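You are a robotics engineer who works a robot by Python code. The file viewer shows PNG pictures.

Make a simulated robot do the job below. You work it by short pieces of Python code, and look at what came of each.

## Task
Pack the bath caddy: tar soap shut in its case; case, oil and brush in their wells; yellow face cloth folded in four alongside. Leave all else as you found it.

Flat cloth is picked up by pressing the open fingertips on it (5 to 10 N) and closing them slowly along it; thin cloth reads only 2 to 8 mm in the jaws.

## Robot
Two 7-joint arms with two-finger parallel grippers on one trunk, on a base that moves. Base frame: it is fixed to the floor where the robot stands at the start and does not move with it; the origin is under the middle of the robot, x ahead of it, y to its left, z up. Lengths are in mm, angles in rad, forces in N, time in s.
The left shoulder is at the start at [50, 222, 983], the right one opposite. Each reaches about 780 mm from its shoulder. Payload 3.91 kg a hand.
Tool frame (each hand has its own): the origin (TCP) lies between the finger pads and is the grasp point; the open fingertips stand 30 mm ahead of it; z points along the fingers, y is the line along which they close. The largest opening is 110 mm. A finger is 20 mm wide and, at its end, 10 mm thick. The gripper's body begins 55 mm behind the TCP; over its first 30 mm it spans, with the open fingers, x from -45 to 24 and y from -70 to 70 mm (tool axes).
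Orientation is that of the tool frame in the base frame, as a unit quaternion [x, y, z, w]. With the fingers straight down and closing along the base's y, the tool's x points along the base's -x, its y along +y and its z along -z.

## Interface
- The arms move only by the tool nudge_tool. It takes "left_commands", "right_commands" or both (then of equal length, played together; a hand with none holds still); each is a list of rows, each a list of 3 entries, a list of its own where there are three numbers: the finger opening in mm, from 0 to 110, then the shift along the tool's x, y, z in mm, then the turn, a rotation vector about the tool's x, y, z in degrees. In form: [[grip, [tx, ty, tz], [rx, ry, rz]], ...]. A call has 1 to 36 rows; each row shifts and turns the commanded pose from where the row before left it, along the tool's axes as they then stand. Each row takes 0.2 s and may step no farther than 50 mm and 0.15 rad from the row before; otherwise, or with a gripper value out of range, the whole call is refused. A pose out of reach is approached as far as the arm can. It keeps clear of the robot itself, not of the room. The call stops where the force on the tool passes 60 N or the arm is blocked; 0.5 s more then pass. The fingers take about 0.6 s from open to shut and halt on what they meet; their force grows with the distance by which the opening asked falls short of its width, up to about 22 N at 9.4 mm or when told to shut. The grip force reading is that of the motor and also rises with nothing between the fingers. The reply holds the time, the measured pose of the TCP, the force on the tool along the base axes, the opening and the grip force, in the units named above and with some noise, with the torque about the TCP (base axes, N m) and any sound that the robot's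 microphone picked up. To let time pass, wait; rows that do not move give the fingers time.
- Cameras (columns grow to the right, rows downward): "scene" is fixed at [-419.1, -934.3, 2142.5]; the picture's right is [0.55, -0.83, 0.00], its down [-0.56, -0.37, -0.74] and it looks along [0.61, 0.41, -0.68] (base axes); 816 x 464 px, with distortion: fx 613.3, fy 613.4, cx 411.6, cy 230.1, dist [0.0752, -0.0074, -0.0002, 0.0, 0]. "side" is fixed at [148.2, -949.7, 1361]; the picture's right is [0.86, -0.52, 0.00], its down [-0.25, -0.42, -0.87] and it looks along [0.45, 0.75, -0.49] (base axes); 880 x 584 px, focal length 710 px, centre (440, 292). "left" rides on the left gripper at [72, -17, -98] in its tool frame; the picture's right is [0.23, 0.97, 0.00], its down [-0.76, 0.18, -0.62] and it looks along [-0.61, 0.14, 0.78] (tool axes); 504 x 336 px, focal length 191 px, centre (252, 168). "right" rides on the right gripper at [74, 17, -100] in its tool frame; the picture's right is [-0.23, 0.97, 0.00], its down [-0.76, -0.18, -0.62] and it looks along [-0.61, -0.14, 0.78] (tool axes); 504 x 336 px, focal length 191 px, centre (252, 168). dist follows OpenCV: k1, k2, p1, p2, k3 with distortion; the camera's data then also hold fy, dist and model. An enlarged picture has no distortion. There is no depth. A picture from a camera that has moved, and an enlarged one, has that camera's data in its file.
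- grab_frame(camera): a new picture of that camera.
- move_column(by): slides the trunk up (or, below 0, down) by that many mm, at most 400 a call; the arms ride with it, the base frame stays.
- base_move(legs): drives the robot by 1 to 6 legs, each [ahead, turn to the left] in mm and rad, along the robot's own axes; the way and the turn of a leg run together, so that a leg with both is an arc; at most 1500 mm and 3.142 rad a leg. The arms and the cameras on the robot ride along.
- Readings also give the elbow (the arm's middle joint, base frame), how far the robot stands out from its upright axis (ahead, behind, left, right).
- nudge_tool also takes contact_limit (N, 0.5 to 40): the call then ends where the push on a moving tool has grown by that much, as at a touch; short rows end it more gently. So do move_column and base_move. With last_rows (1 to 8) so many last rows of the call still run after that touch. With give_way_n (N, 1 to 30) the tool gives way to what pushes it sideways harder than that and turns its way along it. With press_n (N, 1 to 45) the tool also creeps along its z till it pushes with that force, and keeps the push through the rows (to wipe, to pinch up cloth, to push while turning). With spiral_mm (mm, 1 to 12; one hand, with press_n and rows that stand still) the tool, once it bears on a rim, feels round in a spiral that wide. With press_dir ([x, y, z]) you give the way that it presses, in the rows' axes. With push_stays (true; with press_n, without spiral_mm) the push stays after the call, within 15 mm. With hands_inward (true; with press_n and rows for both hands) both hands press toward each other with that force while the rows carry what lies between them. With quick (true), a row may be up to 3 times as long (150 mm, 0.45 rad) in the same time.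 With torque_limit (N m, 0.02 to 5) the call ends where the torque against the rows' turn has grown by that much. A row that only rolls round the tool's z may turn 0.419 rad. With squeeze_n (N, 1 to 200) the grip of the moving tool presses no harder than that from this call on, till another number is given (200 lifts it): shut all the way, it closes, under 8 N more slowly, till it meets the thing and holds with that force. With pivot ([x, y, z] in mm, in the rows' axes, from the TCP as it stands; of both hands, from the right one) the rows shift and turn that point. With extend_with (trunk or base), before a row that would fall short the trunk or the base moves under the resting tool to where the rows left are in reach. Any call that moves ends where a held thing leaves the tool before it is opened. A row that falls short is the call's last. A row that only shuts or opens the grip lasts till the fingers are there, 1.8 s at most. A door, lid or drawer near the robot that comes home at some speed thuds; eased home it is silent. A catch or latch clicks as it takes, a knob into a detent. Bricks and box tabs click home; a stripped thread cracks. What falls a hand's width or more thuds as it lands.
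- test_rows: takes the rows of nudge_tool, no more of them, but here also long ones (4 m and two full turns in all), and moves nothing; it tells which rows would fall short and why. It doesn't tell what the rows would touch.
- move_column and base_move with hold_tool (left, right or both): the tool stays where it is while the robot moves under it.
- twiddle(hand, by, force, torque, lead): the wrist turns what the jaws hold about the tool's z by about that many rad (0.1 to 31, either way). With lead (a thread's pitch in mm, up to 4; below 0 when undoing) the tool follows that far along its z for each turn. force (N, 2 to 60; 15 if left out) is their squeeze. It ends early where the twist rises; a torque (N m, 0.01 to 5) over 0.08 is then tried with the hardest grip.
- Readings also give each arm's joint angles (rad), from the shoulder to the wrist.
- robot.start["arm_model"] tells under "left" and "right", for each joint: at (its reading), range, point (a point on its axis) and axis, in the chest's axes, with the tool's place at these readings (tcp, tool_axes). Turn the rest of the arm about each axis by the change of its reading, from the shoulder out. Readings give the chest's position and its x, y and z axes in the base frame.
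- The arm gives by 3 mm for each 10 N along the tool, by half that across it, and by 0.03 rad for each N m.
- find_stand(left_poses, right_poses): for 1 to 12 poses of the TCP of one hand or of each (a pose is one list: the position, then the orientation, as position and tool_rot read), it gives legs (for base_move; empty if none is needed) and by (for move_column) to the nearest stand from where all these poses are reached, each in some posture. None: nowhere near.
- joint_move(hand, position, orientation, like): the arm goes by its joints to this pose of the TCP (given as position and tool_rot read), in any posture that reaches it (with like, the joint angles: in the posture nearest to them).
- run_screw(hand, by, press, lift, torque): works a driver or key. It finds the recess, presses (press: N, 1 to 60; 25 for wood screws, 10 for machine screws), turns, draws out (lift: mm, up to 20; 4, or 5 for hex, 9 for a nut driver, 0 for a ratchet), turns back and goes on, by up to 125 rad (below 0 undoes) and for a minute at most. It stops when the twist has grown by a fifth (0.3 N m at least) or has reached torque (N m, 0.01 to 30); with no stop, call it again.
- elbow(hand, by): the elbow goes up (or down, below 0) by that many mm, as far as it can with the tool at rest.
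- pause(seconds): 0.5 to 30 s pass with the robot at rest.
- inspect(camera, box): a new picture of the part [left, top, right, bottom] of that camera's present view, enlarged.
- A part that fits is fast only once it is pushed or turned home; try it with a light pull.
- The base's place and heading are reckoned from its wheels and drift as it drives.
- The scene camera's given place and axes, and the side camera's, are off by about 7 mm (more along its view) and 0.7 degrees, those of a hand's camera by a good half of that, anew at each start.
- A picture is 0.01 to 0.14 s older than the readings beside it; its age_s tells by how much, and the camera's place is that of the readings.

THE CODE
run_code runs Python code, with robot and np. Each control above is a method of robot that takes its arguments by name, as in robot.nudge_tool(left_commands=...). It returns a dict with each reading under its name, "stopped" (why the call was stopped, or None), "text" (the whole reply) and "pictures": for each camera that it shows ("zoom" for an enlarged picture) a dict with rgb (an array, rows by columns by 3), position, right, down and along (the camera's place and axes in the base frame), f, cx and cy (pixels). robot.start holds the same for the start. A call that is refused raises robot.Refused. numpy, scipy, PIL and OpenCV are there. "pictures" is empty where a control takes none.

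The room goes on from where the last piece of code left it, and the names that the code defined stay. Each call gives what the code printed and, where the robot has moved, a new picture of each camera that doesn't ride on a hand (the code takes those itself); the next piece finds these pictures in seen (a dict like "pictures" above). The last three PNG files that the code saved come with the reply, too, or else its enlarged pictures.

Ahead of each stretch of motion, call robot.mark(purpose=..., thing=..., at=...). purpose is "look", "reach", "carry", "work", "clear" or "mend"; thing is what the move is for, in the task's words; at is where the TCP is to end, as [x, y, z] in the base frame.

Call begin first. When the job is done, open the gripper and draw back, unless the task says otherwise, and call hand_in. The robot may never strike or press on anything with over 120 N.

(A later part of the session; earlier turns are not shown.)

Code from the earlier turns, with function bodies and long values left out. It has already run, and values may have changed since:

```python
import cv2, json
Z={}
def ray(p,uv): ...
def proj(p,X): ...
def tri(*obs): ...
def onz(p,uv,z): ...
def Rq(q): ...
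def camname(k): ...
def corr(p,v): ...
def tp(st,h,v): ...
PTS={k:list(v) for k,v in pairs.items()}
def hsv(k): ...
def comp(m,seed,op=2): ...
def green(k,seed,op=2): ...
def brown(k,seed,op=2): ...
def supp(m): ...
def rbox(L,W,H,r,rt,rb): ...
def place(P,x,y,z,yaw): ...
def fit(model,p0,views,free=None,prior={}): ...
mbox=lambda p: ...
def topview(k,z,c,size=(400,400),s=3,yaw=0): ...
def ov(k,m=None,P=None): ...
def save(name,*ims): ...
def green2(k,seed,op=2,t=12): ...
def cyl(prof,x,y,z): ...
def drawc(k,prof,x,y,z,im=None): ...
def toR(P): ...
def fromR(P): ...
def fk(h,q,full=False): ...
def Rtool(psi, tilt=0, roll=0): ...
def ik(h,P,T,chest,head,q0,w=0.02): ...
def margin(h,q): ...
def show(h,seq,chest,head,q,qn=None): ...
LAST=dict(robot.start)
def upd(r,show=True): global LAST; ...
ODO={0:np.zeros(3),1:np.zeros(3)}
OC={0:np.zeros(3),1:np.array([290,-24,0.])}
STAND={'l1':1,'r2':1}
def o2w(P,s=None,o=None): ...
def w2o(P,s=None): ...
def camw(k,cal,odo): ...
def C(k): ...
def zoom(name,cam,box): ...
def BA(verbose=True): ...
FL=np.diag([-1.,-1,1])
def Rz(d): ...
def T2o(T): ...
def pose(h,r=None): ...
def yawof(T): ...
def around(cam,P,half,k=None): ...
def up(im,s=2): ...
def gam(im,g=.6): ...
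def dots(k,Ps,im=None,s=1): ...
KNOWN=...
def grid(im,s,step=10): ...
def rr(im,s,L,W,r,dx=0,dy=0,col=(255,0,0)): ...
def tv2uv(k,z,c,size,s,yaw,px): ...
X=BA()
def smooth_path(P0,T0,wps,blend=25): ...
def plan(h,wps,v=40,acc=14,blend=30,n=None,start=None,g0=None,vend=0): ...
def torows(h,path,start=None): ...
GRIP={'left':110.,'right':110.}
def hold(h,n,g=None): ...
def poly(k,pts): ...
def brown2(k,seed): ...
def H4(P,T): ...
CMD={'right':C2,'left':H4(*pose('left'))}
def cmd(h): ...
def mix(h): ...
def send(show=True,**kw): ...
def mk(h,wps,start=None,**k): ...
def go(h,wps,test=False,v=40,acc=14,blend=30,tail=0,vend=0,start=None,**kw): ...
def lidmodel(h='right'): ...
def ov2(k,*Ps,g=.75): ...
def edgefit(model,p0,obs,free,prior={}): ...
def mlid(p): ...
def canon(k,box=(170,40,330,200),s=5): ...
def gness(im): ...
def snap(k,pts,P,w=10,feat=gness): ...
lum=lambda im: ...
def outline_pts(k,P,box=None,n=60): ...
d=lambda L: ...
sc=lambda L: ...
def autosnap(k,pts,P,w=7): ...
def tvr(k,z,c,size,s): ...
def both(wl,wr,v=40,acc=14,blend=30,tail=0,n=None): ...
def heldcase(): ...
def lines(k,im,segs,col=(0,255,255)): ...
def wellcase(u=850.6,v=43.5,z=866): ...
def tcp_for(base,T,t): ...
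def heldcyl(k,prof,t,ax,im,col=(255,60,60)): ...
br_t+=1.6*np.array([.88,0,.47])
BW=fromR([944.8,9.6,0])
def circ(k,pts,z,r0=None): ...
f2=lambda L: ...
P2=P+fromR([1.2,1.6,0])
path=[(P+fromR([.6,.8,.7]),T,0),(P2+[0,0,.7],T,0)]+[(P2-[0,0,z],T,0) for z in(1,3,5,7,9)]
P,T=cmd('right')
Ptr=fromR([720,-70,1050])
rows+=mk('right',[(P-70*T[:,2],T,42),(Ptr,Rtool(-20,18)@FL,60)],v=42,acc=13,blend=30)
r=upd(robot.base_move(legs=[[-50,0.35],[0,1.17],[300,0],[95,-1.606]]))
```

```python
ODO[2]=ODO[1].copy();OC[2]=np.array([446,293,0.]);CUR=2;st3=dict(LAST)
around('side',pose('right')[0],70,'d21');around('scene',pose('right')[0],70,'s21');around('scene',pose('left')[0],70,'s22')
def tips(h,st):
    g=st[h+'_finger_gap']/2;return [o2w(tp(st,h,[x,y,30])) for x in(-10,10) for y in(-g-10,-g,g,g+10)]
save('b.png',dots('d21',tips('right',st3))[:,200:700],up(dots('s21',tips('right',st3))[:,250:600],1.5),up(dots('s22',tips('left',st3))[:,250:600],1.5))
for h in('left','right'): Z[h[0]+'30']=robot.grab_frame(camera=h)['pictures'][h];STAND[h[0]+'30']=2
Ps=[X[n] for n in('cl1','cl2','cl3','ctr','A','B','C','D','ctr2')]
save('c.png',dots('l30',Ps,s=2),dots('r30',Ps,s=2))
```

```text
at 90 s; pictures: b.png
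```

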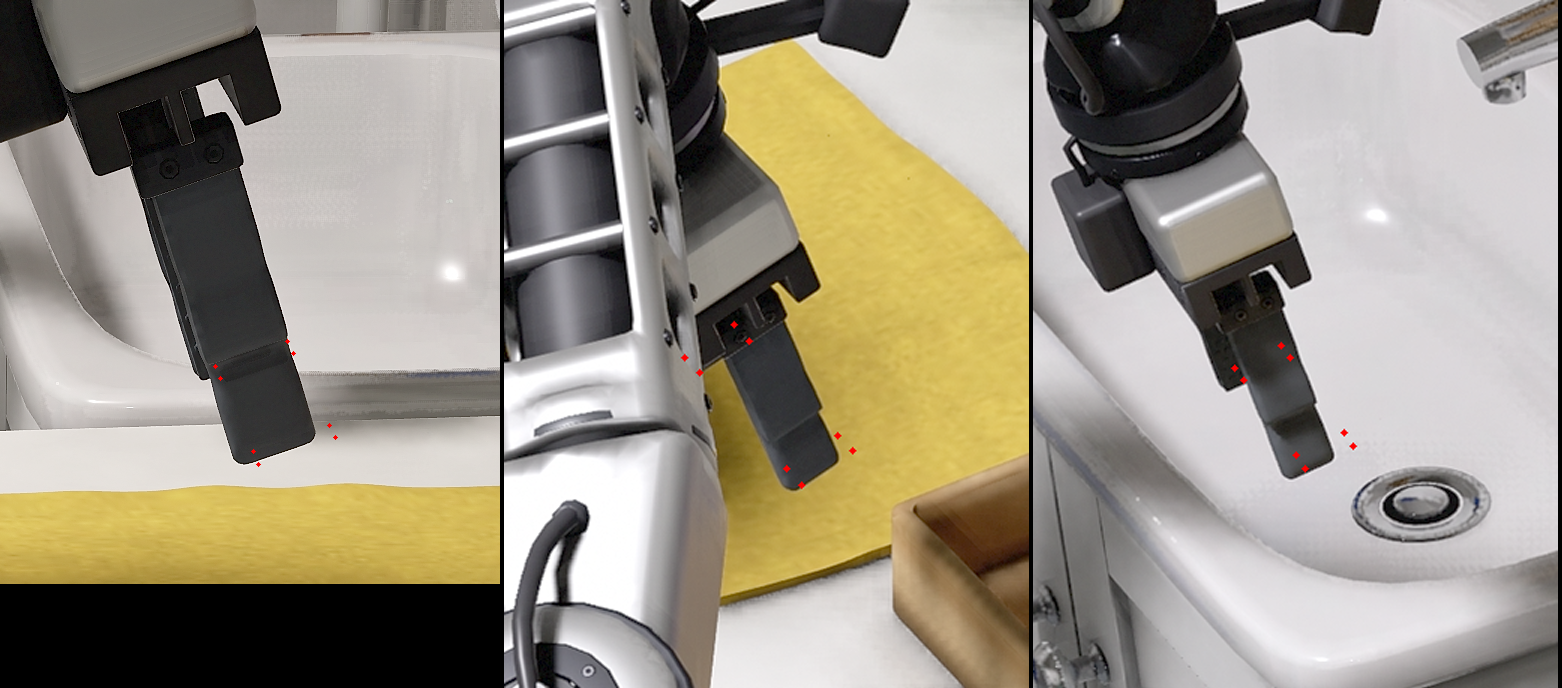

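View /workdir/runs/start0/c.png

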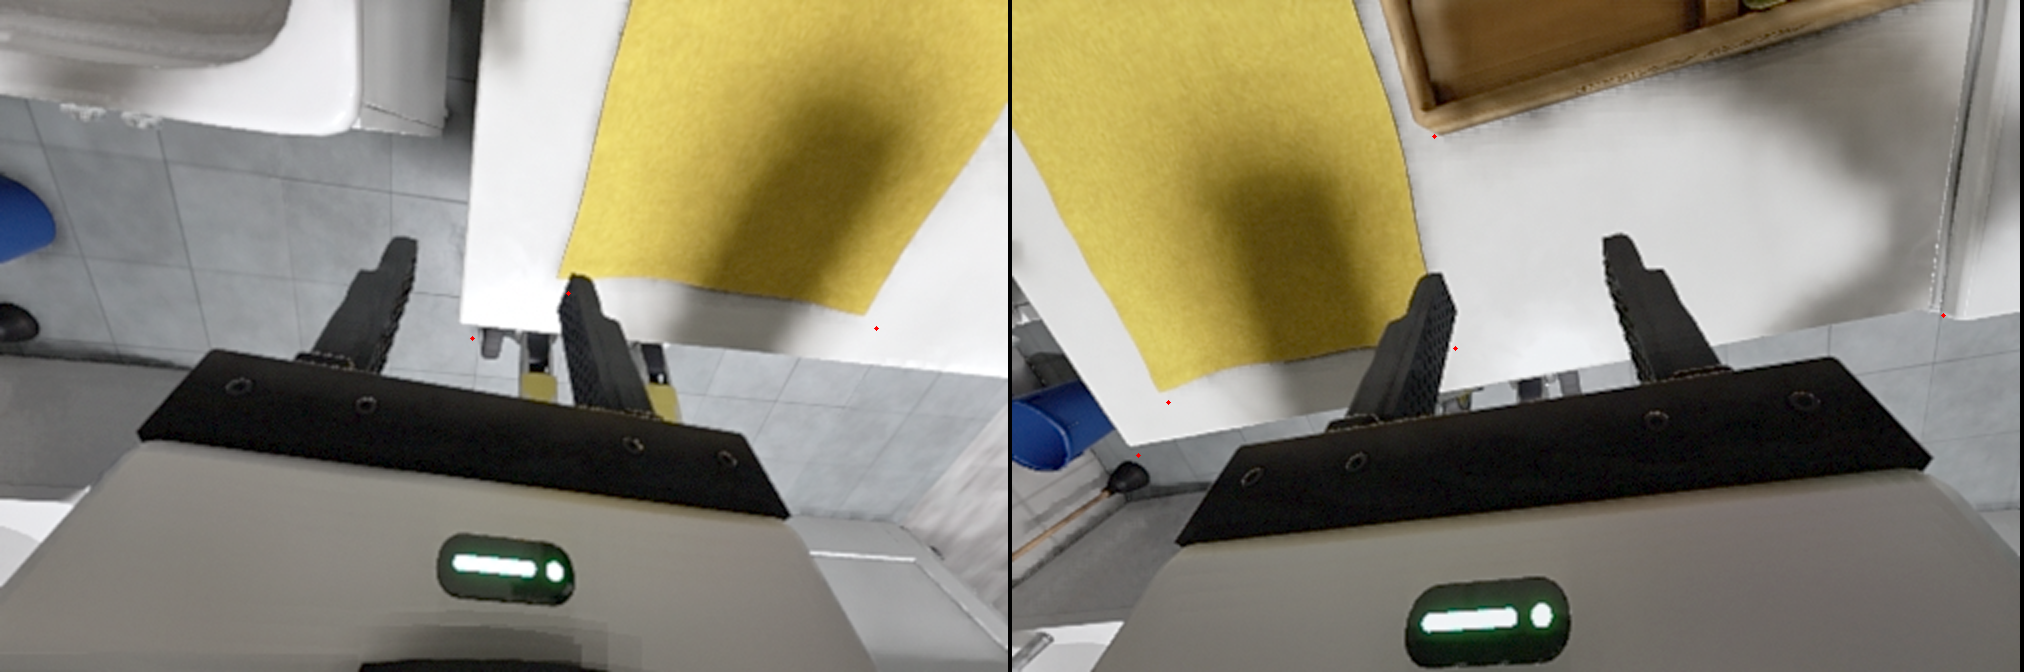

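```python
h2=lambda u,v:((u+.5)/2-.5,(v+.5)/2-.5)
KNOWN+=[('d21',(477,452),tp(st3,'right',[0,40,30]),2),('s21',(457.2,317.2),tp(st3,'right',[0,40,30]),2),('s22',(435.8,313.8),tp(st3,'left',[0,40.2,30]),2),
('l30',h2(417,238),tp(st3,'left',[9.6,-30.2,30]),2),('l30',h2(571,274),tp(st3,'left',[9.6,30.2,30]),2),('l30',h2(558,315),tp(st3,'left',[-9.6,30.2,30]),2)]
PTS['cl1']+=[('l30',h2(560,277)),('r30',h2(149,392))];PTS['cl3'].append(('l30',h2(864,315)));PTS['ctr']+=[('l30',h2(460,323)),('r30',h2(118,445))]
X=BA()
for h in CMD: CMD[h]=H4(*pose(h))
print(toR(o2w(LAST['chest position'])))
```

```text
known d4 [-0.6 -0.7]
known d4 [-0.5 -0.4]
known d4 [0.2 0.2]
known d4 [0.4 0.1]
known s4 [ 0.8 -0. ]
known s4 [-0.3  0.4]
known s5 [ 0.4 -0.5]
known d10 [0.  0.1]
known d10 [-0.2 -0.2]
known d10 [-0.1  0.1]
known s10 [0.1 0.3]
known s11 [ 0.1 -0.2]
known r7 [ 0.4 -0.2]
known r7 [ 0.4 -0.3]
known r8 [-0.3 -0.1]
known r8 [-0.2  0.2]
known d11 [-0.  -0.5]
known d11 [0.3 0.1]
known d21 [-0.3  0.2]
known s21 [0.6 0.4]
known s22 [-0.7 -0.8]
known l30 [0.2 1.1]
known l30 [ 0.5 -0.3]
known l30 [-0.4 -1.1]
A s2 [0.1 1.6]
D s2 [-0.4 -1.7]
D' left0 [-0.9  2.9]
cl1 l30 [-1.7  1.5]
cl3 l30 [2.7 2.2]
ctr r30 [0.2 1.8]
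scene [8.19, -1.24, 6.07, 0.35, 0.3, 0.16]
side [3.2, 0.19, -2.0, 0.08, -0.4, -0.18]
left [4.05, 1.35, -7.02, -0.11, 0.1, 0.05]
right [-2.36, -1.51, 1.45, -0.05, -0.64, -0.11]
{0: [0.0, 0.0, 0.0], 1: [-2.67, -2.17, -0.05], 2: [-11.91, -4.12, 0.47]}
A [847.5 -71.  907.5] [798.1 293.8 907.5]
B [1022.  -150.1  907. ] [989.7 295.9 907. ]
C [ 883.1 -450.7  907.4] [990.9 -35.3 907.4]
D [ 712.1 -367.4  906.7] [800.6 -32.  906.7]
D' [ 711.5 -368.9  858.4] [800.7 -33.7 858.4]
C' [ 887.6 -450.3  857.9] [994.8 -33.  857.9]
A' [850.3 -67.6 858.4] [799.2 298.  858.4]
w1 [ 890.5 -328.   885. ] [945.7  79.1 885. ]
cl1 [855.  305.8 862.4] [645.7 638.5 862.4]
cl2 [1129.4  171.2  861.9] [951.2 632.4 861.9]
cl3 [726.6  34.7 861.6] [643.9 338.5 861.6]
ctr [839.1 401.8 857.5] [590.7 718.8 857.5]
cap [ 475.  -581.3  955.2] [ 676.2 -326.1  955.2]
knob [ 506.6 -451.6  910.8] [ 650.  -195.2  910.8]
ctr2 [ 513.8 -295.4  858.2] [590.5 -50.6 858.2]
wc [ 480.4 -317.1  848.5] [569.4 -84.4 848.5]
stain1 [ 532.2 -703.3  848.4] [ 779.6 -412.5  848.4]
stain2 [ 524.9 -746.   848.6] [ 791.  -454.3  848.6]
cc0 [ 661.6 -478.4  885.8] [ 801.8 -153.9  885.8]
cc1 [ 696.5 -540.2  886.3] [ 859.5 -195.2  886.3]
cc2 [ 611.  -588.8  886. ] [ 802.6 -275.5  886. ]
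cc3 [ 575.9 -527.   885.8] [ 744.7 -234.2  885.8]
[ 272.8  446.9 1108.8]
at 90 s; pictures: none, as the robot has not moved
```

```python
KT=np.array([-10,0,30.])
def atK(K,T): return fromR(K)-T@KT
def Kof(h): P,T=pose(h);return toR(P+T@KT)
Tf=Rtool(-25.5,22)@FL
KR=np.array([935,372,862.]);KL=np.array([938,592,862.])
kw=both([(atK(KL+[-25,8,85],Tf),Tf,46),(atK(KL+[0,0,28],Tf),Tf,46)],[(atK(KR+[-25,-8,85],Tf),Tf,46),(atK(KR+[0,0,28],Tf),Tf,46)],v=40,acc=13,blend=35)
t=robot.test_rows(**kw)['text'];print(t);assert 'every row' in t
robot.mark(purpose='reach',thing='far corners of the yellow face cloth',at=w2o(atK(KR,Tf)).tolist())
r=send(**kw)
for h in('left','right'): around(h,fromR(Kof(h)*[1,1,0]+[0,0,862]),80,h[0]+'31')
def fing(im,h,c,s):
    P,T=pose(h);g=LAST[h+'_finger_gap']/2;H,W=im.shape[:2];im=im.copy()
    for sg in(-1,1):
        q=np.array([toR(P+T@[x,sg*y,30]) for x,y in((-10,g),(10,g),(10,g+10),(-10,g+10))]);uv=np.stack([W/2-(q[:,1]-c[1])*s,H/2-(q[:,0]-c[0])*s],1)
        cv2.polylines(im,[np.round(uv).astype(np.int32)],True,(0,80,255),1)
    return im
save('b.png',*[fing(grid(tvr(h[0]+'31',862,c,(140,110),5),5),h,c,5) for h,c in(('left',(935,592)),('right',(935,372)))])
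```

```text
every row is in reach
left 11 rows; world [1096.3  140.3  921. ] room [934.3 590.4 921. ] yaw 154.5 zaxis [0.338, -0.165, -0.927] F [-0.1, -0.4, 0.6] tq [-0.02, -0.01, 0.02] gap 45.5 0.1 q [1.68, 0.28, -1.89, 0.89, -1.53, 1.1, 0.64]
right 11 rows; world [1002.3  -57.4  921.2] room [932.7 371.6 921.2] yaw 154.4 zaxis [0.34, -0.162, -0.926] F [0.1, -0.5, 0.7] tq [-0.01, 0.01, 0.03] gap 46.0 0.0 q [1.48, 0.1, -1.39, 0.77, -2.0, 1.32, 0.68]
left joints allow a turn about the tool's z of: [3.491, -2.269] | right joints allow a turn about the tool's z of: [2.443, -3.665] | stops so far: 1 t 92.9
   meas-cmd [-2.2 -0.7 -0.6] 0.0044
   meas-cmd [-0.5 -0.3 -0.4] 0.0025
at 93 s; pictures: scene, side, b.png
```

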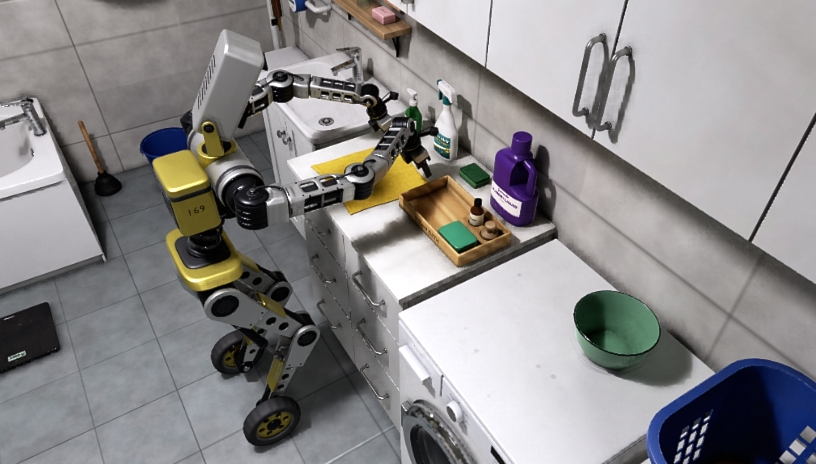

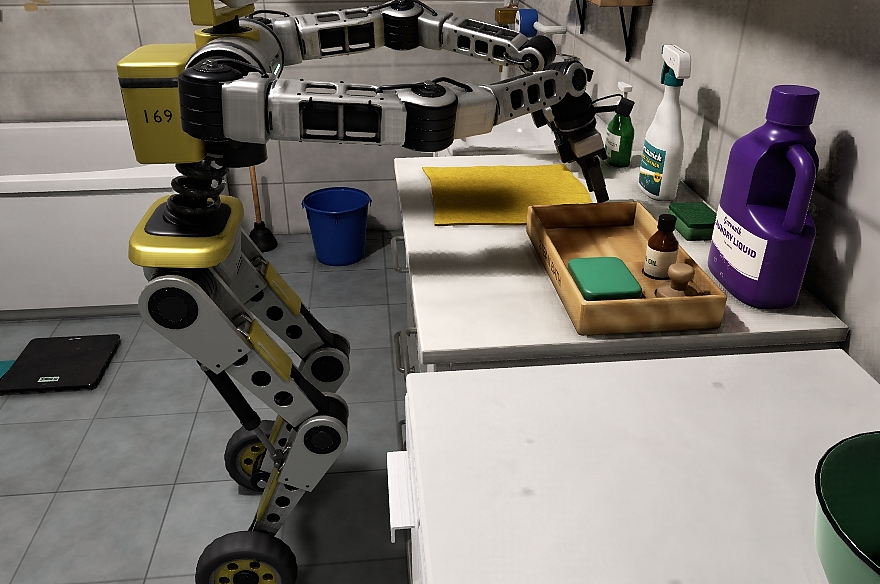

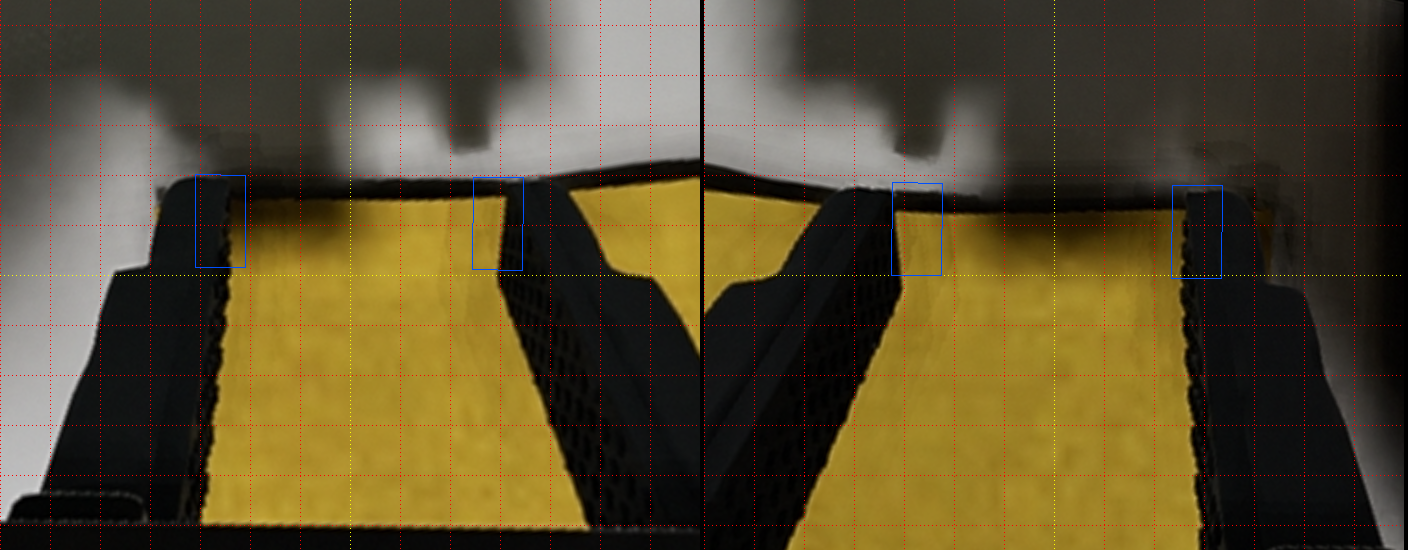

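```python
KR=np.array([935,369.5,862.]);KL=np.array([938.5,592,862.])
kw=both([(atK(KL+[0,0,1.5],Tf),Tf,46)],[(atK(KR+[0,0,1.5],Tf),Tf,46)],v=10,acc=5)
r=send(**kw,contact_limit=5)
print(Kof('left'),Kof('right'))
dn=(Tf.T@[0,0,-1.]).round(4).tolist()
def pinch_rows(g0,shift,step=4,pre=3,post=2):
    gs=list(np.arange(g0-step,2.9,-step))+[0];n=len(gs)
    rows=[[g0,[0,0,0],[0,0,0]] for _ in range(pre)]+[[float(g),[0,0,0],[0,0,0]] for g in gs]+[[0,[0,0,0],[0,0,0]] for _ in range(post)]
    m=max(n-1,1)
    for i in range(m): rows[pre-1+i][1]=(np.array(shift,float)/m).round(3).tolist()
    return rows
robot.mark(purpose='work',thing='pinch up the far corners of the yellow face cloth',at=w2o(atK(KR+[0,20,-2],Tf)).tolist())
r=send(left_commands=pinch_rows(46,[0,20,0],pre=4),right_commands=pinch_rows(46,[0,-20,0],pre=4),press_n=7,press_dir=dn)
print(Kof('left'),Kof('right'))
for h in('left','right'): around(h,fromR(Kof(h)),70,h[0]+'32')
around('side',fromR([900,480,880]),90,'d22')
save('b.png',up(gam(Z['l32']['rgb'],.7),1.7),up(gam(Z['r32']['rgb'],.7),1.7));save('c.png',gam(Z['d22']['rgb'],.8))
```

```text
left 5 rows; world [1097.1  139.4  895.8] room [935.4 590.  895.8] yaw 154.5 zaxis [0.339, -0.168, -0.926] F [0.2, -0.9, 1.2] tq [0.01, -0.06, 0.0] gap 45.5 0.0 q [1.64, 0.26, -1.9, 0.87, -1.55, 1.05, 0.64]
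right 5 rows; world [1001.7  -59.1  895.8] room [932.9 369.8 895.8] yaw 154.4 zaxis [0.34, -0.162, -0.926] F [0.1, 0.4, 1.5] tq [0.0, -0.02, 0.0] gap 46.0 0.1 q [1.44, 0.1, -1.4, 0.76, -2.02, 1.27, 0.69]
left joints allow a turn about the tool's z of: [3.491, -2.269] | right joints allow a turn about the tool's z of: [2.443, -3.665] | stops so far: 1 t 94.5
   meas-cmd [-1.9 -1.4  0.7] 0.0068
   meas-cmd [-0.   0.3  0.7] 0.0025
[937.5 589.8 864.2] [934.9 369.8 864.2]
left 17 rows; world [1089.6  122.7  894.5] room [935.6 571.7 894.5] yaw 154.1 zaxis [0.343, -0.166, -0.925] F [0.8, 1.1, 7.7] tq [0.01, -0.08, 0.04] gap 7.6 5.7 q [1.63, 0.22, -1.9, 0.84, -1.56, 1.06, 0.66]
right 17 rows; world [1010.3  -41.5  894.9] room [933.2 389.3 894.9] yaw 154.3 zaxis [0.343, -0.165, -0.925] F [-0.7, -0.4, 6.7] tq [0.01, 0.07, 0.02] gap 7.3 4.0 q [1.44, 0.03, -1.41, 0.68, -2.02, 1.26, 0.69]
left_mean force: [0.51, 0.63, 6.96] | right_mean force: [-1.44, -1.01, 7.06] | left joints allow a turn about the tool's z of: [3.665, -2.269] | right joints allow a turn about the tool's z of: [2.443, -3.665] | stops so far: 1 t 103.1
[937.8 571.7 863. ] [935.4 389.3 863.4]
at 103 s; pictures: scene, side, b.png, c.png
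```

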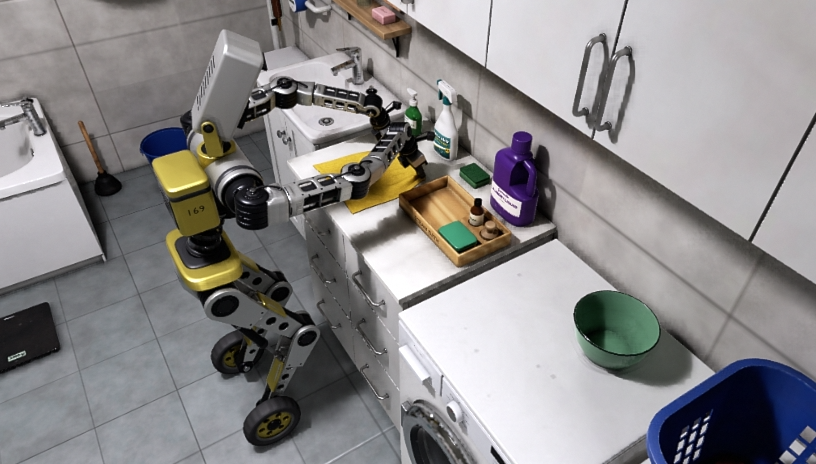

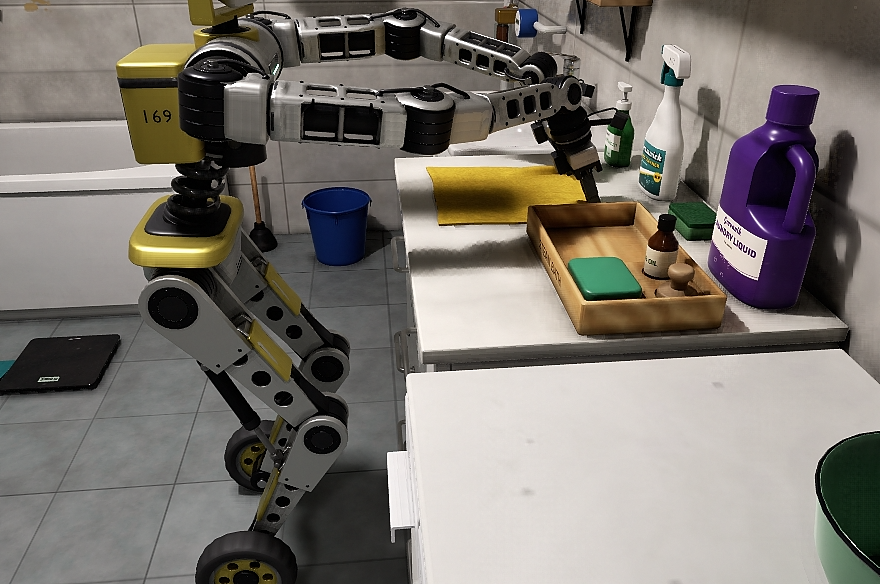

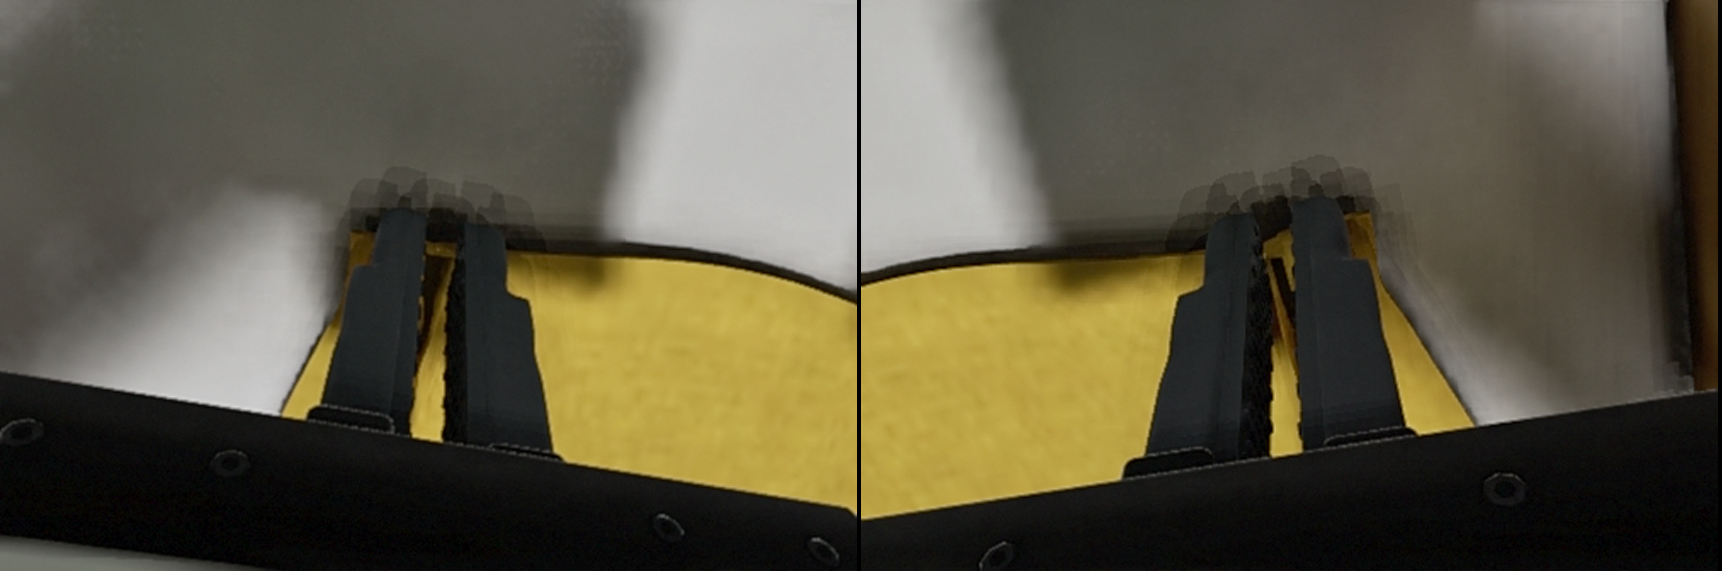

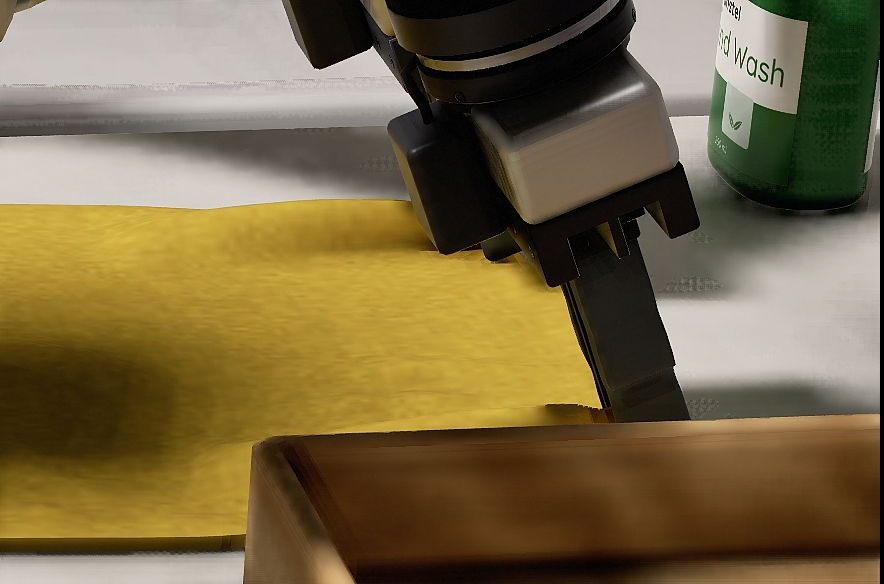

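```python
Kl0,Kr0=Kof('left'),Kof('right')
for h in CMD: P,T=pose(h);CMD[h]=H4(P-[0,0,3.5],Tf)
robot.mark(purpose='work',thing='fold the yellow face cloth in half',at=w2o(atK([668,389,875],Rtool(-25.5,45)@FL)).tolist())
def arcw(K0,pts): return [(atK([K0[0]+du,K0[1]+dv,z],Rtool(-25.5,t)@FL),Rtool(-25.5,t)@FL,0) for du,dv,z,t in pts]
pts=[(-3,0,882,22),(-20,0,915,25)]
r=send(**both(arcw(Kl0,pts),arcw(Kr0,pts),v=12,acc=5,blend=12))
for h in('left','right'): around(h,fromR(Kof(h)),90,h[0]+'32')
around('side',fromR([800,480,890]),130,'d22');around('scene',fromR([800,480,880]),130,'s22')
save('b.png',up(gam(Z['l32']['rgb'],.7),1.7),up(gam(Z['r32']['rgb'],.7),1.7));save('c.png',gam(Z['d22']['rgb'],.8),Z['s22']['rgb'])
```

```text
left 8 rows; world [1069.6  130.5  944.8] room [914.2 570.3 944.8] yaw 154.0 zaxis [0.378, -0.188, -0.906] F [-0.5, 0.3, 0.4] tq [0.02, -0.02, -0.01] gap 6.5 3.6 q [1.75, 0.33, -1.9, 1.1, -1.6, 1.09, 0.8]
right 8 rows; world [991.6 -32.4 945.4] room [912.4 389.7 945.4] yaw 154.4 zaxis [0.378, -0.18, -0.908] F [-0.3, 1.2, -1.0] tq [0.0, 0.01, 0.01] gap 7.0 2.3 q [1.5, 0.16, -1.4, 0.98, -2.03, 1.37, 0.84]
left joints allow a turn about the tool's z of: [3.665, -2.094] | right joints allow a turn about the tool's z of: [2.269, -3.84] | stops so far: 1 t 105.0
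   meas-cmd [-0.5 -1.2 -1.6] 0.0092
   meas-cmd [ 0.8  0.1 -1. ] 0.0044
at 105 s; pictures: scene, side, b.png, c.png
```

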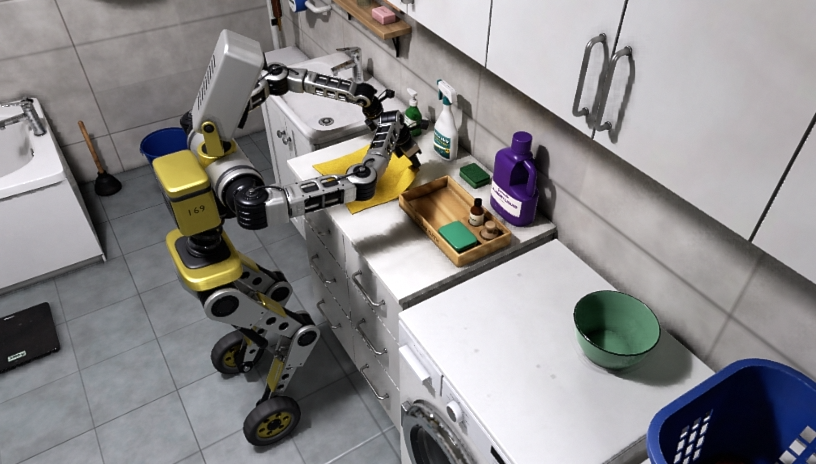

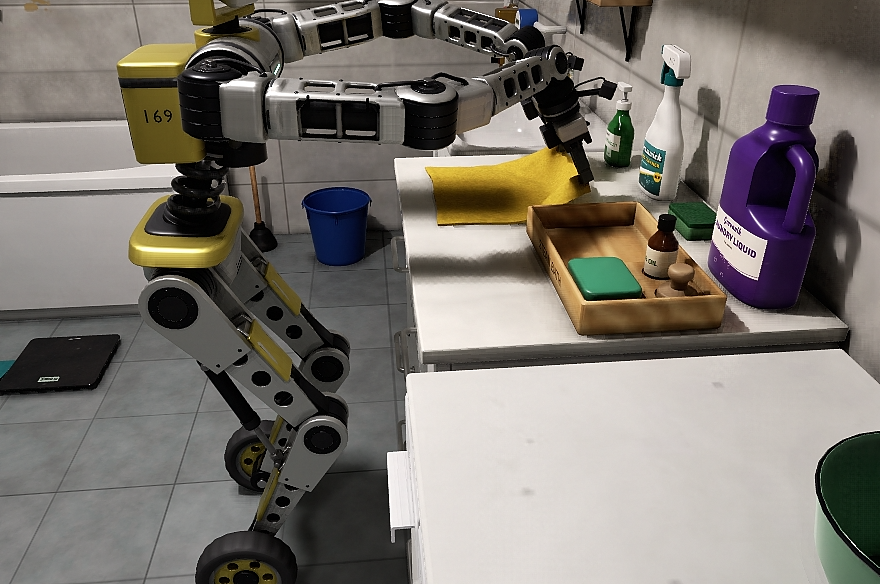

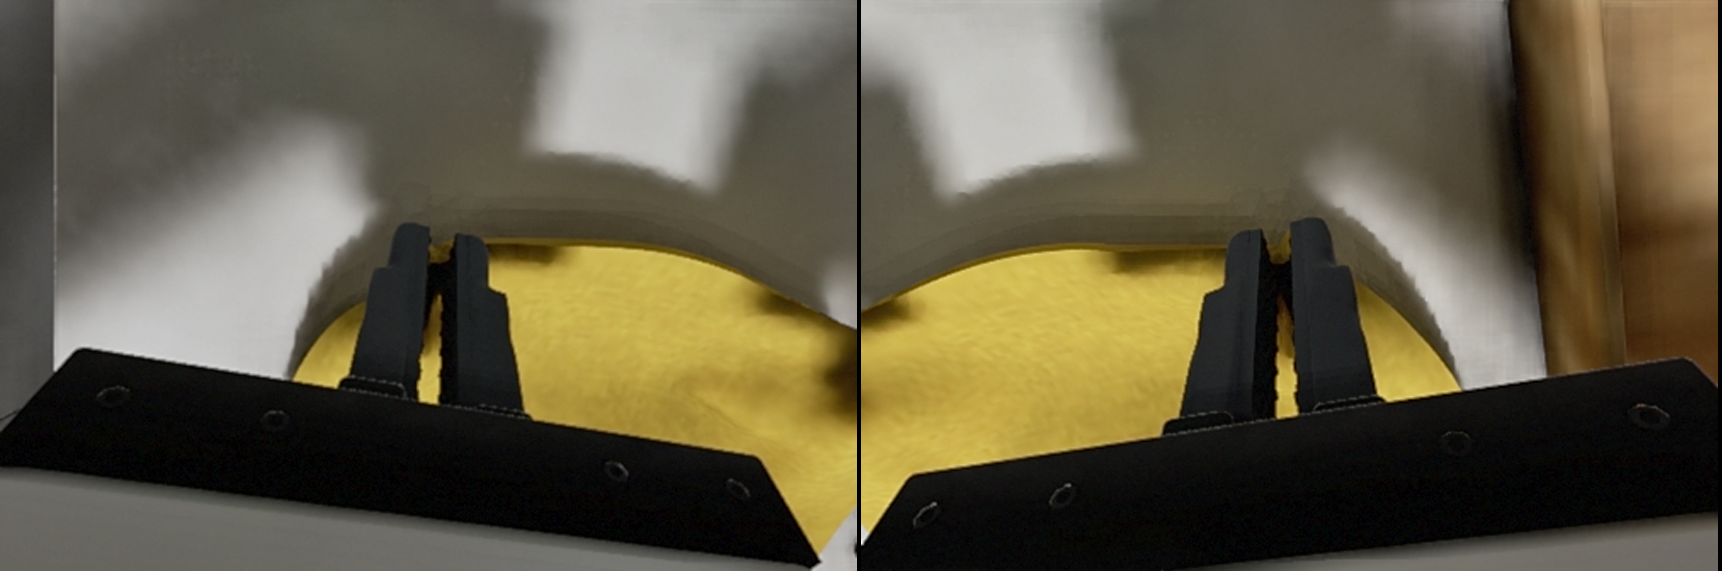

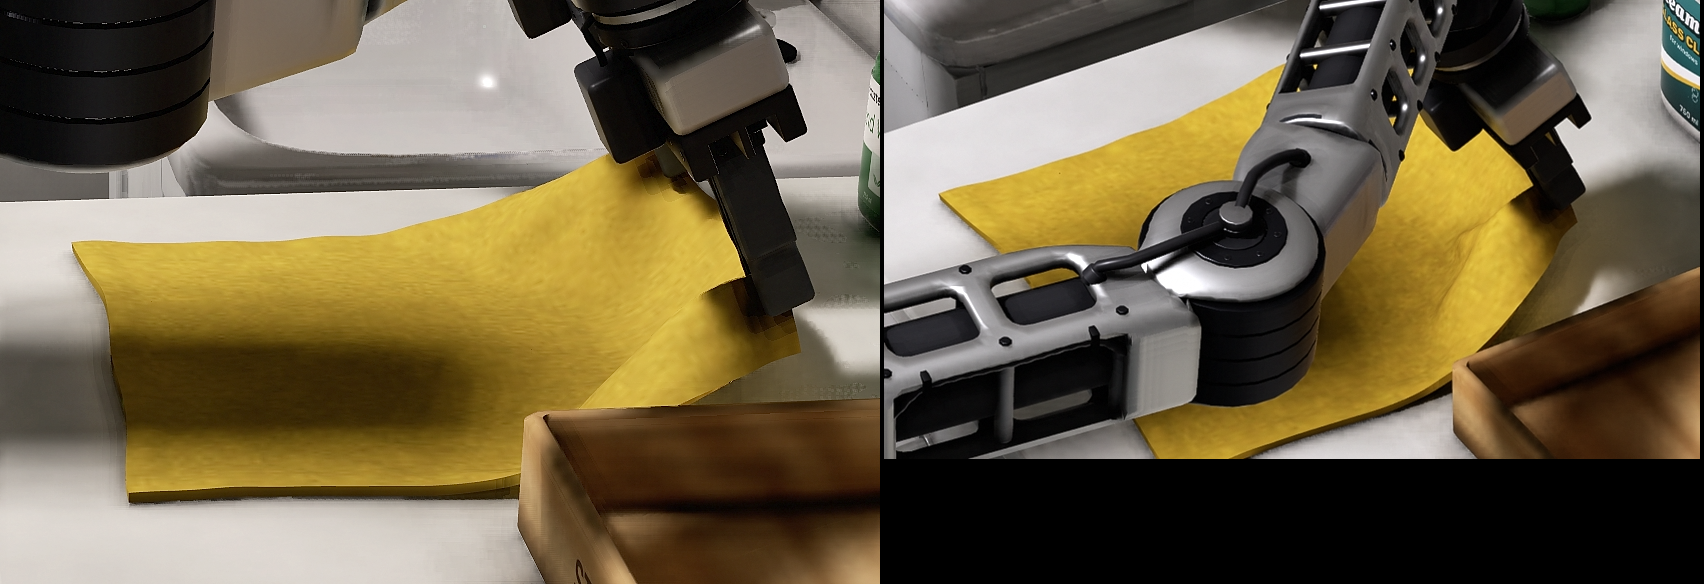

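```python
nl=toR(onz(C('d22'),(72,242),862));nr=toR(onz(C('d22'),(128,492),862));print(nl,nr,toR(onz(C('s22'),(939-884,193),862)))
def arc_to(K0,uend,dv,ths,t0=25,t1=45,k=.86):
    uc=(K0[0]+uend)/2;R=(K0[0]-uend)/2;out=[]
    for th in ths:
        f=(th-30)/(165-30);a=np.radians(th);out.append((uc+R*np.cos(a)-K0[0],dv*f,864+k*R*np.sin(a),t0+(t1-t0)*min(f,1)))
    return out
ths=[45,60,75,90,105,120,135,150,160]
wl=arcw(Kl0,arc_to(Kl0,nl[0]+14,5,ths));wr=arcw(Kr0,arc_to(Kr0,nr[0]+14,5,ths))
kw=both(wl,wr,v=20,acc=7,blend=12);t=robot.test_rows(**kw)['text'];print(len(kw['left_commands']),t);assert 'every row' in t
r=send(**kw)
for h in('left','right'): Z[h[0]+'33']=robot.grab_frame(camera=h)['pictures'][h];STAND[h[0]+'33']=2
around('side',fromR([740,480,890]),130,'d22');around('scene',fromR([740,480,880]),130,'s22')
save('b.png',up(gam(Z['l33']['rgb'],.8),1.7),up(gam(Z['r33']['rgb'],.8),1.7));save('c.png',gam(Z['d22']['rgb'],.8),Z['s22']['rgb']);print(Kof('left'),Kof('right'))
```

```text
[651.2 643.  862. ] [648.9 340.4 862. ] [651.6 641.6 862. ]
18 every row is in reach
left 18 rows; world [841.9 244.4 931.8] room [659.7 577.3 931.8] yaw 154.1 zaxis [0.625, -0.306, -0.718] F [0.1, 0.5, 0.8] tq [0.03, 0.02, 0.03] gap 6.5 3.6 q [1.92, 0.68, -2.11, 2.48, -2.43, 1.39, 1.97]
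right 18 rows; world [761.9  79.1 930.8] room [657.1 393.7 930.8] yaw 154.3 zaxis [0.625, -0.303, -0.72] F [-0.8, 0.3, 0.1] tq [-0.02, 0.02, 0.02] gap 6.6 2.5 q [1.53, 0.43, -1.72, 2.33, -2.43, 1.74, 1.89]
left joints allow a turn about the tool's z of: [5.411, -1.92] | right joints allow a turn about the tool's z of: [1.571, -4.887] | stops so far: 1 t 109.1
   meas-cmd [ 0.4  0.6 -0.8] 0.0086
   meas-cmd [-0.4 -0.4 -1.7] 0.0069
[673.4 577.  903.3] [670.7 393.5 902.3]
at 109 s; pictures: scene, side, b.png, c.png
```

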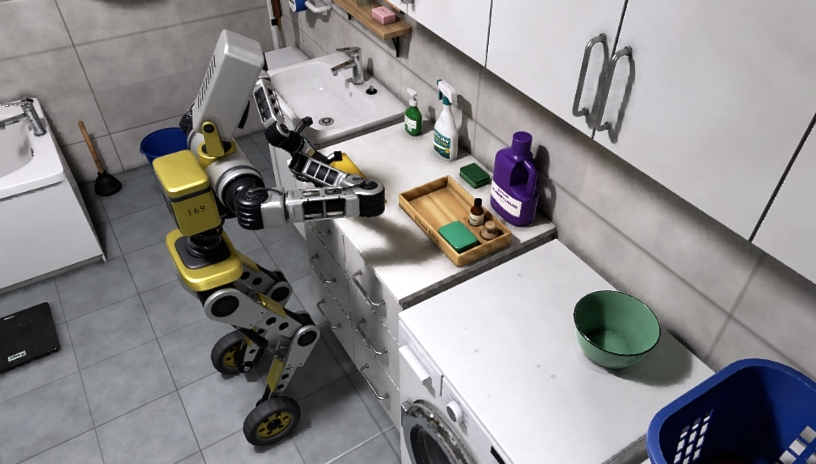

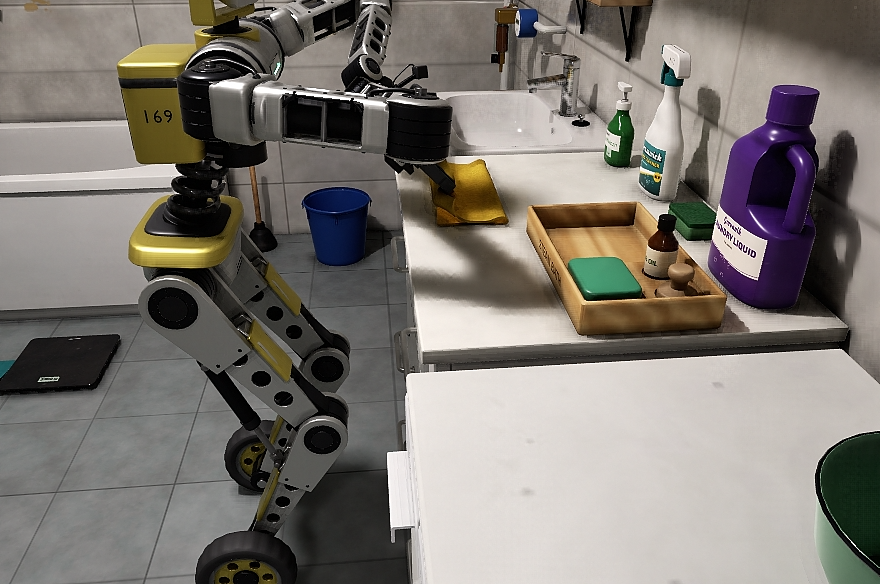

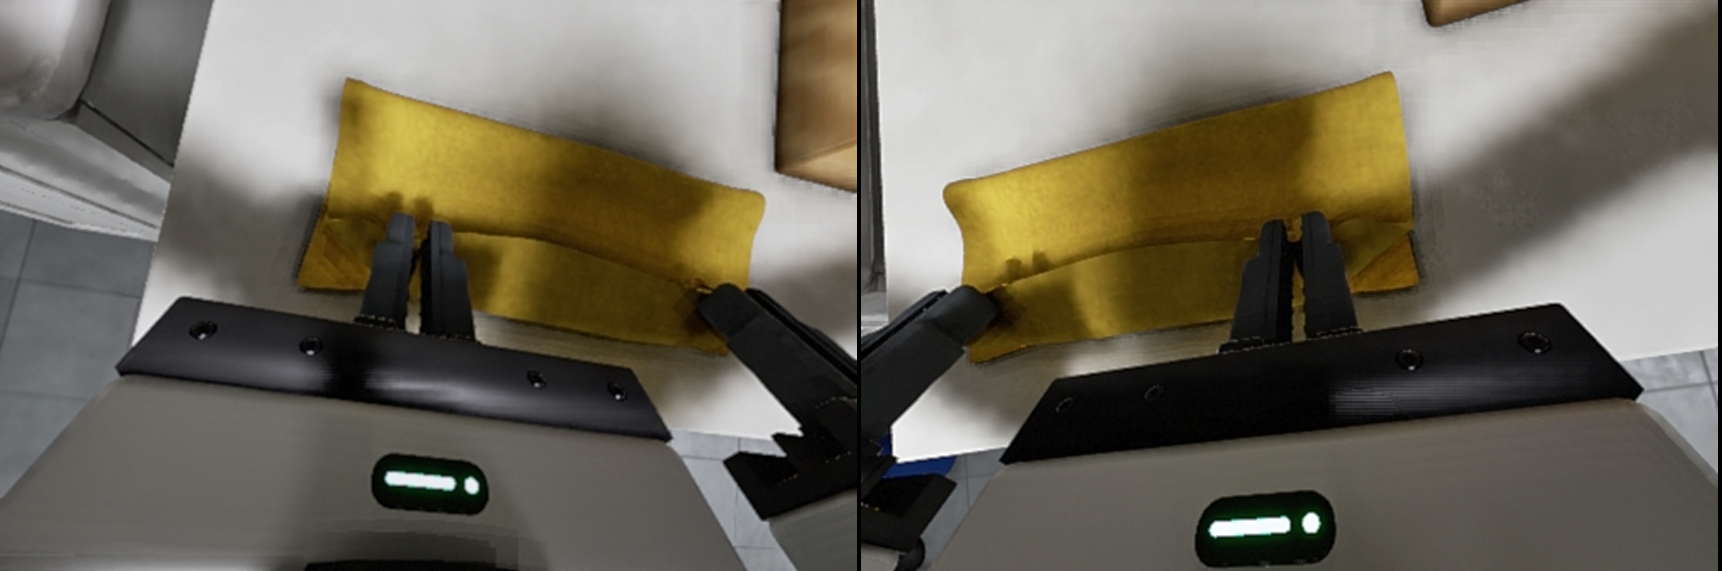

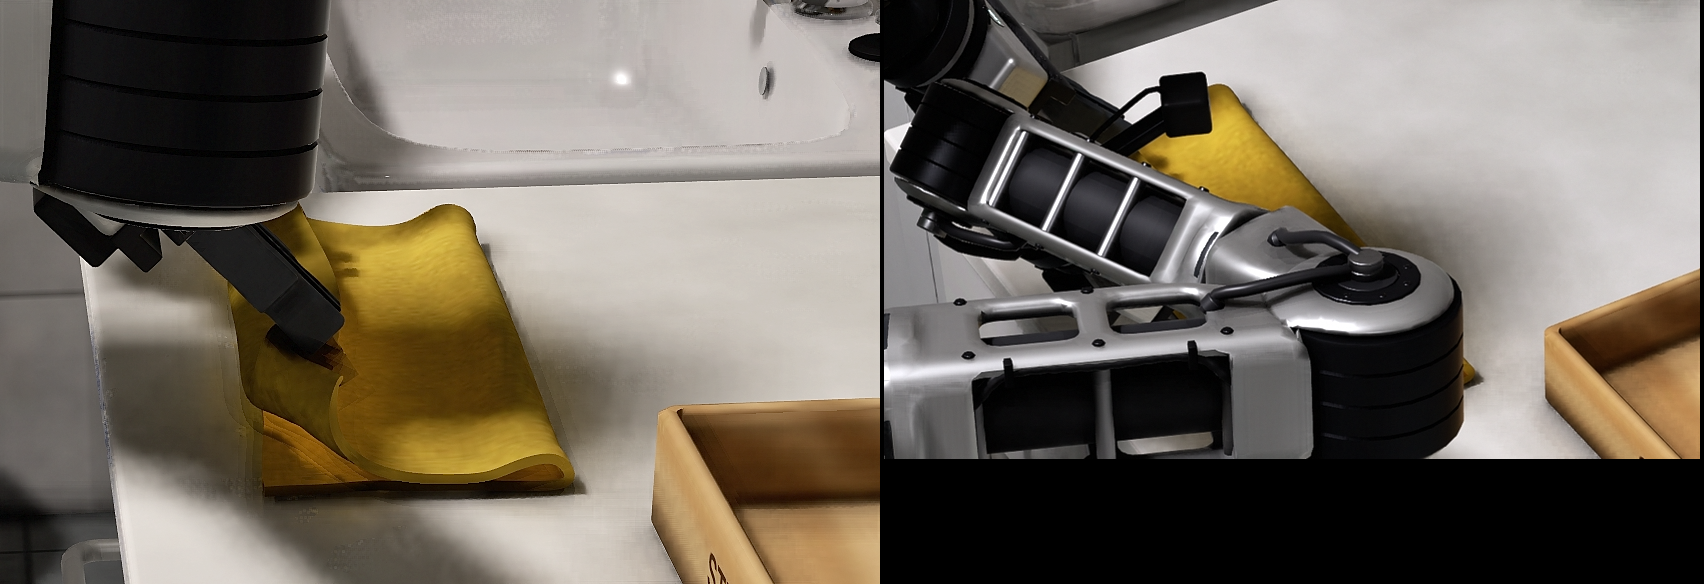

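```python
ch=o2w(LAST['chest position']);hd=np.degrees(LAST['robot x, y, heading'][2])+ODO[2][2]
for dz in(0,80,120):
    for h,v in(('left',579),('right',396)):
        T=Rtool(-25.5,62)@FL;q,e=ik(h,atK([652,v,880],T),T,ch+[0,0,dz],hd,np.array(LAST[h+'_joint angles']));print(dz,h,np.round(q,2).tolist(),round(e,1))
save('c.png',grid(tvr('l33',862,(720,560),(240,200),3),3,20),grid(tvr('r33',862,(720,420),(240,200),3),3,20))
```

```text
0 left [1.87, 0.24, -2.51, 2.49, -2.84, 1.72, 2.57] 20.6
0 right [1.52, 0.24, -2.07, 2.39, -2.84, 1.96, 2.19] 0.0
80 left [1.67, 0.13, -2.55, 2.36, -2.84, 1.79, 2.63] 29.2
80 right [1.54, 0.03, -2.4, 2.22, -2.84, 1.84, 2.53] 0.0
120 left [1.56, 0.1, -2.55, 2.24, -2.84, 1.78, 2.63] 43.2
120 right [1.5, -0.07, -2.52, 2.1, -2.84, 1.79, 2.65] 0.1
at 109 s; pictures: c.png
```

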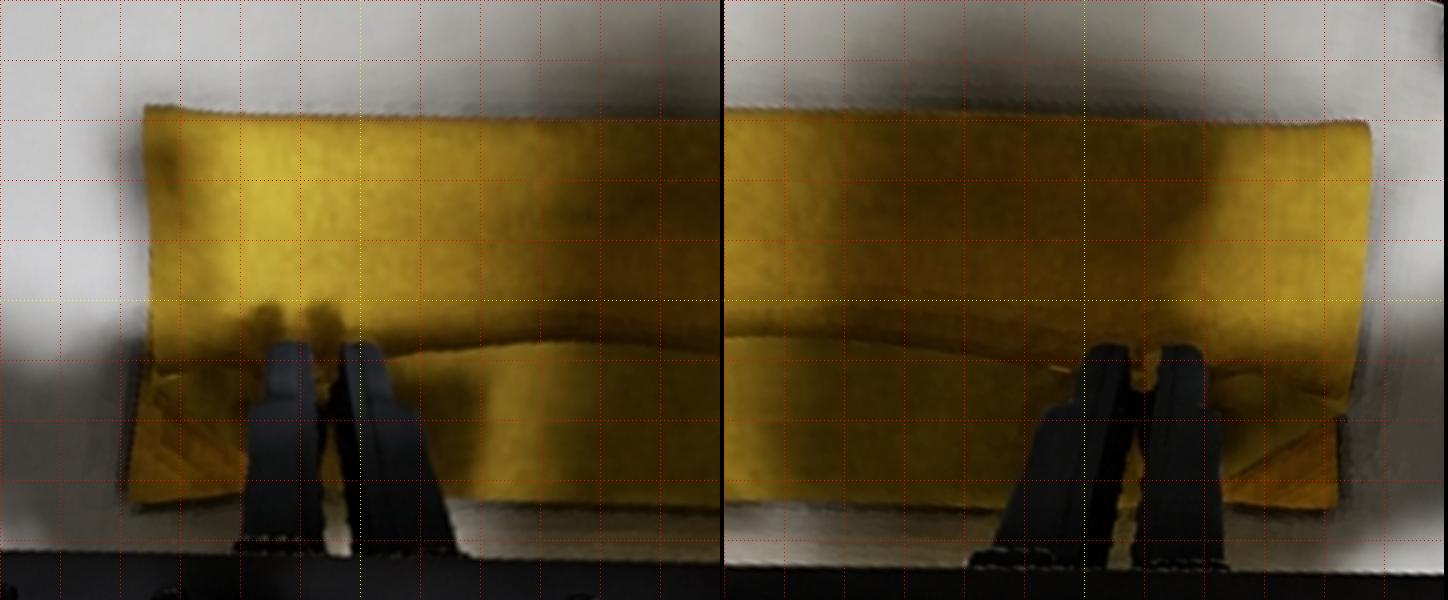

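```python
for n,uv,z in(('near-right',(263,487),862),('crease bottom',(565,489),858),('crease tip',(575,470),868)): print(n,toR(onz(C('d22'),uv,z)))
def onv(k,uv,v):
    o,d=ray(C(k),uv);o,d=toR(o),toR(d);return o+d*(v-o[1])/d[1]
prof=[(263,492),(400,490),(560,487),(573,470),(555,455),(520,462),(480,475),(430,478),(380,468),(345,445),(335,410),(342,378)]
pp=np.array([onv('d22',uv,334) for uv in prof]);print(pp[:,[0,2]].round(0).tolist(),np.cumsum(np.linalg.norm(np.diff(pp,axis=0),axis=1)))
g=lambda u,v:((u+.5)/1.7-.5,(v+.5)/1.7-.5)
print('edge mid',tri((C('l33'),g(545,238)),(C('r33'),g(1135-861,243))))
for n,a,b in(('crease left',g(348,78),g(946-861,185)),('crease right',g(764,197),g(1391-861,72)),('near left',g(299,287),g(972-861,362)),('near right',g(727,352),g(1419-861,286))):
    P_,e=tri((C('l33'),a),(C('r33'),b));print(n,toR(P_),e)
around('side',fromR([700,400,885]),60,'d23');around('right',fromR([680,470,885]),90,'r34');around('left',fromR([680,490,885]),90,'l34')
save('c.png',gam(Z['d23']['rgb'],.55));save('b.png',up(gam(Z['l34']['rgb'],.6),1.7),up(gam(Z['r34']['rgb'],.6),1.7))
```

```text
near-right [648.1 339.5 862. ]
crease bottom [770.4 334.2 858. ]
crease tip [773.2 330.  868. ]
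[[648.0, 862.0], [703.0, 861.0], [768.0, 859.0], [773.0, 866.0], [766.0, 873.0], [751.0, 871.0], [735.0, 866.0], [715.0, 865.0], [695.0, 871.0], [680.0, 881.0], [676.0, 896.0], [679.0, 910.0]] [ 55.4 120.7 129.5 139.7 154.1 170.9 191.2 212.2 229.9 245.6 259.3]
edge mid (array([848.3, 151.4, 875.6]), [0.8, 0.8])
crease left [773.3 627.3 879. ] [0.8, 0.8]
crease right [768.9 328.6 872.3] [1.8, 1.8]
near left [652.  635.2 865. ] [0.7, 0.7]
near right [651.3 334.6 856. ] [1.6, 1.6]
at 109 s; pictures: c.png, b.png
```

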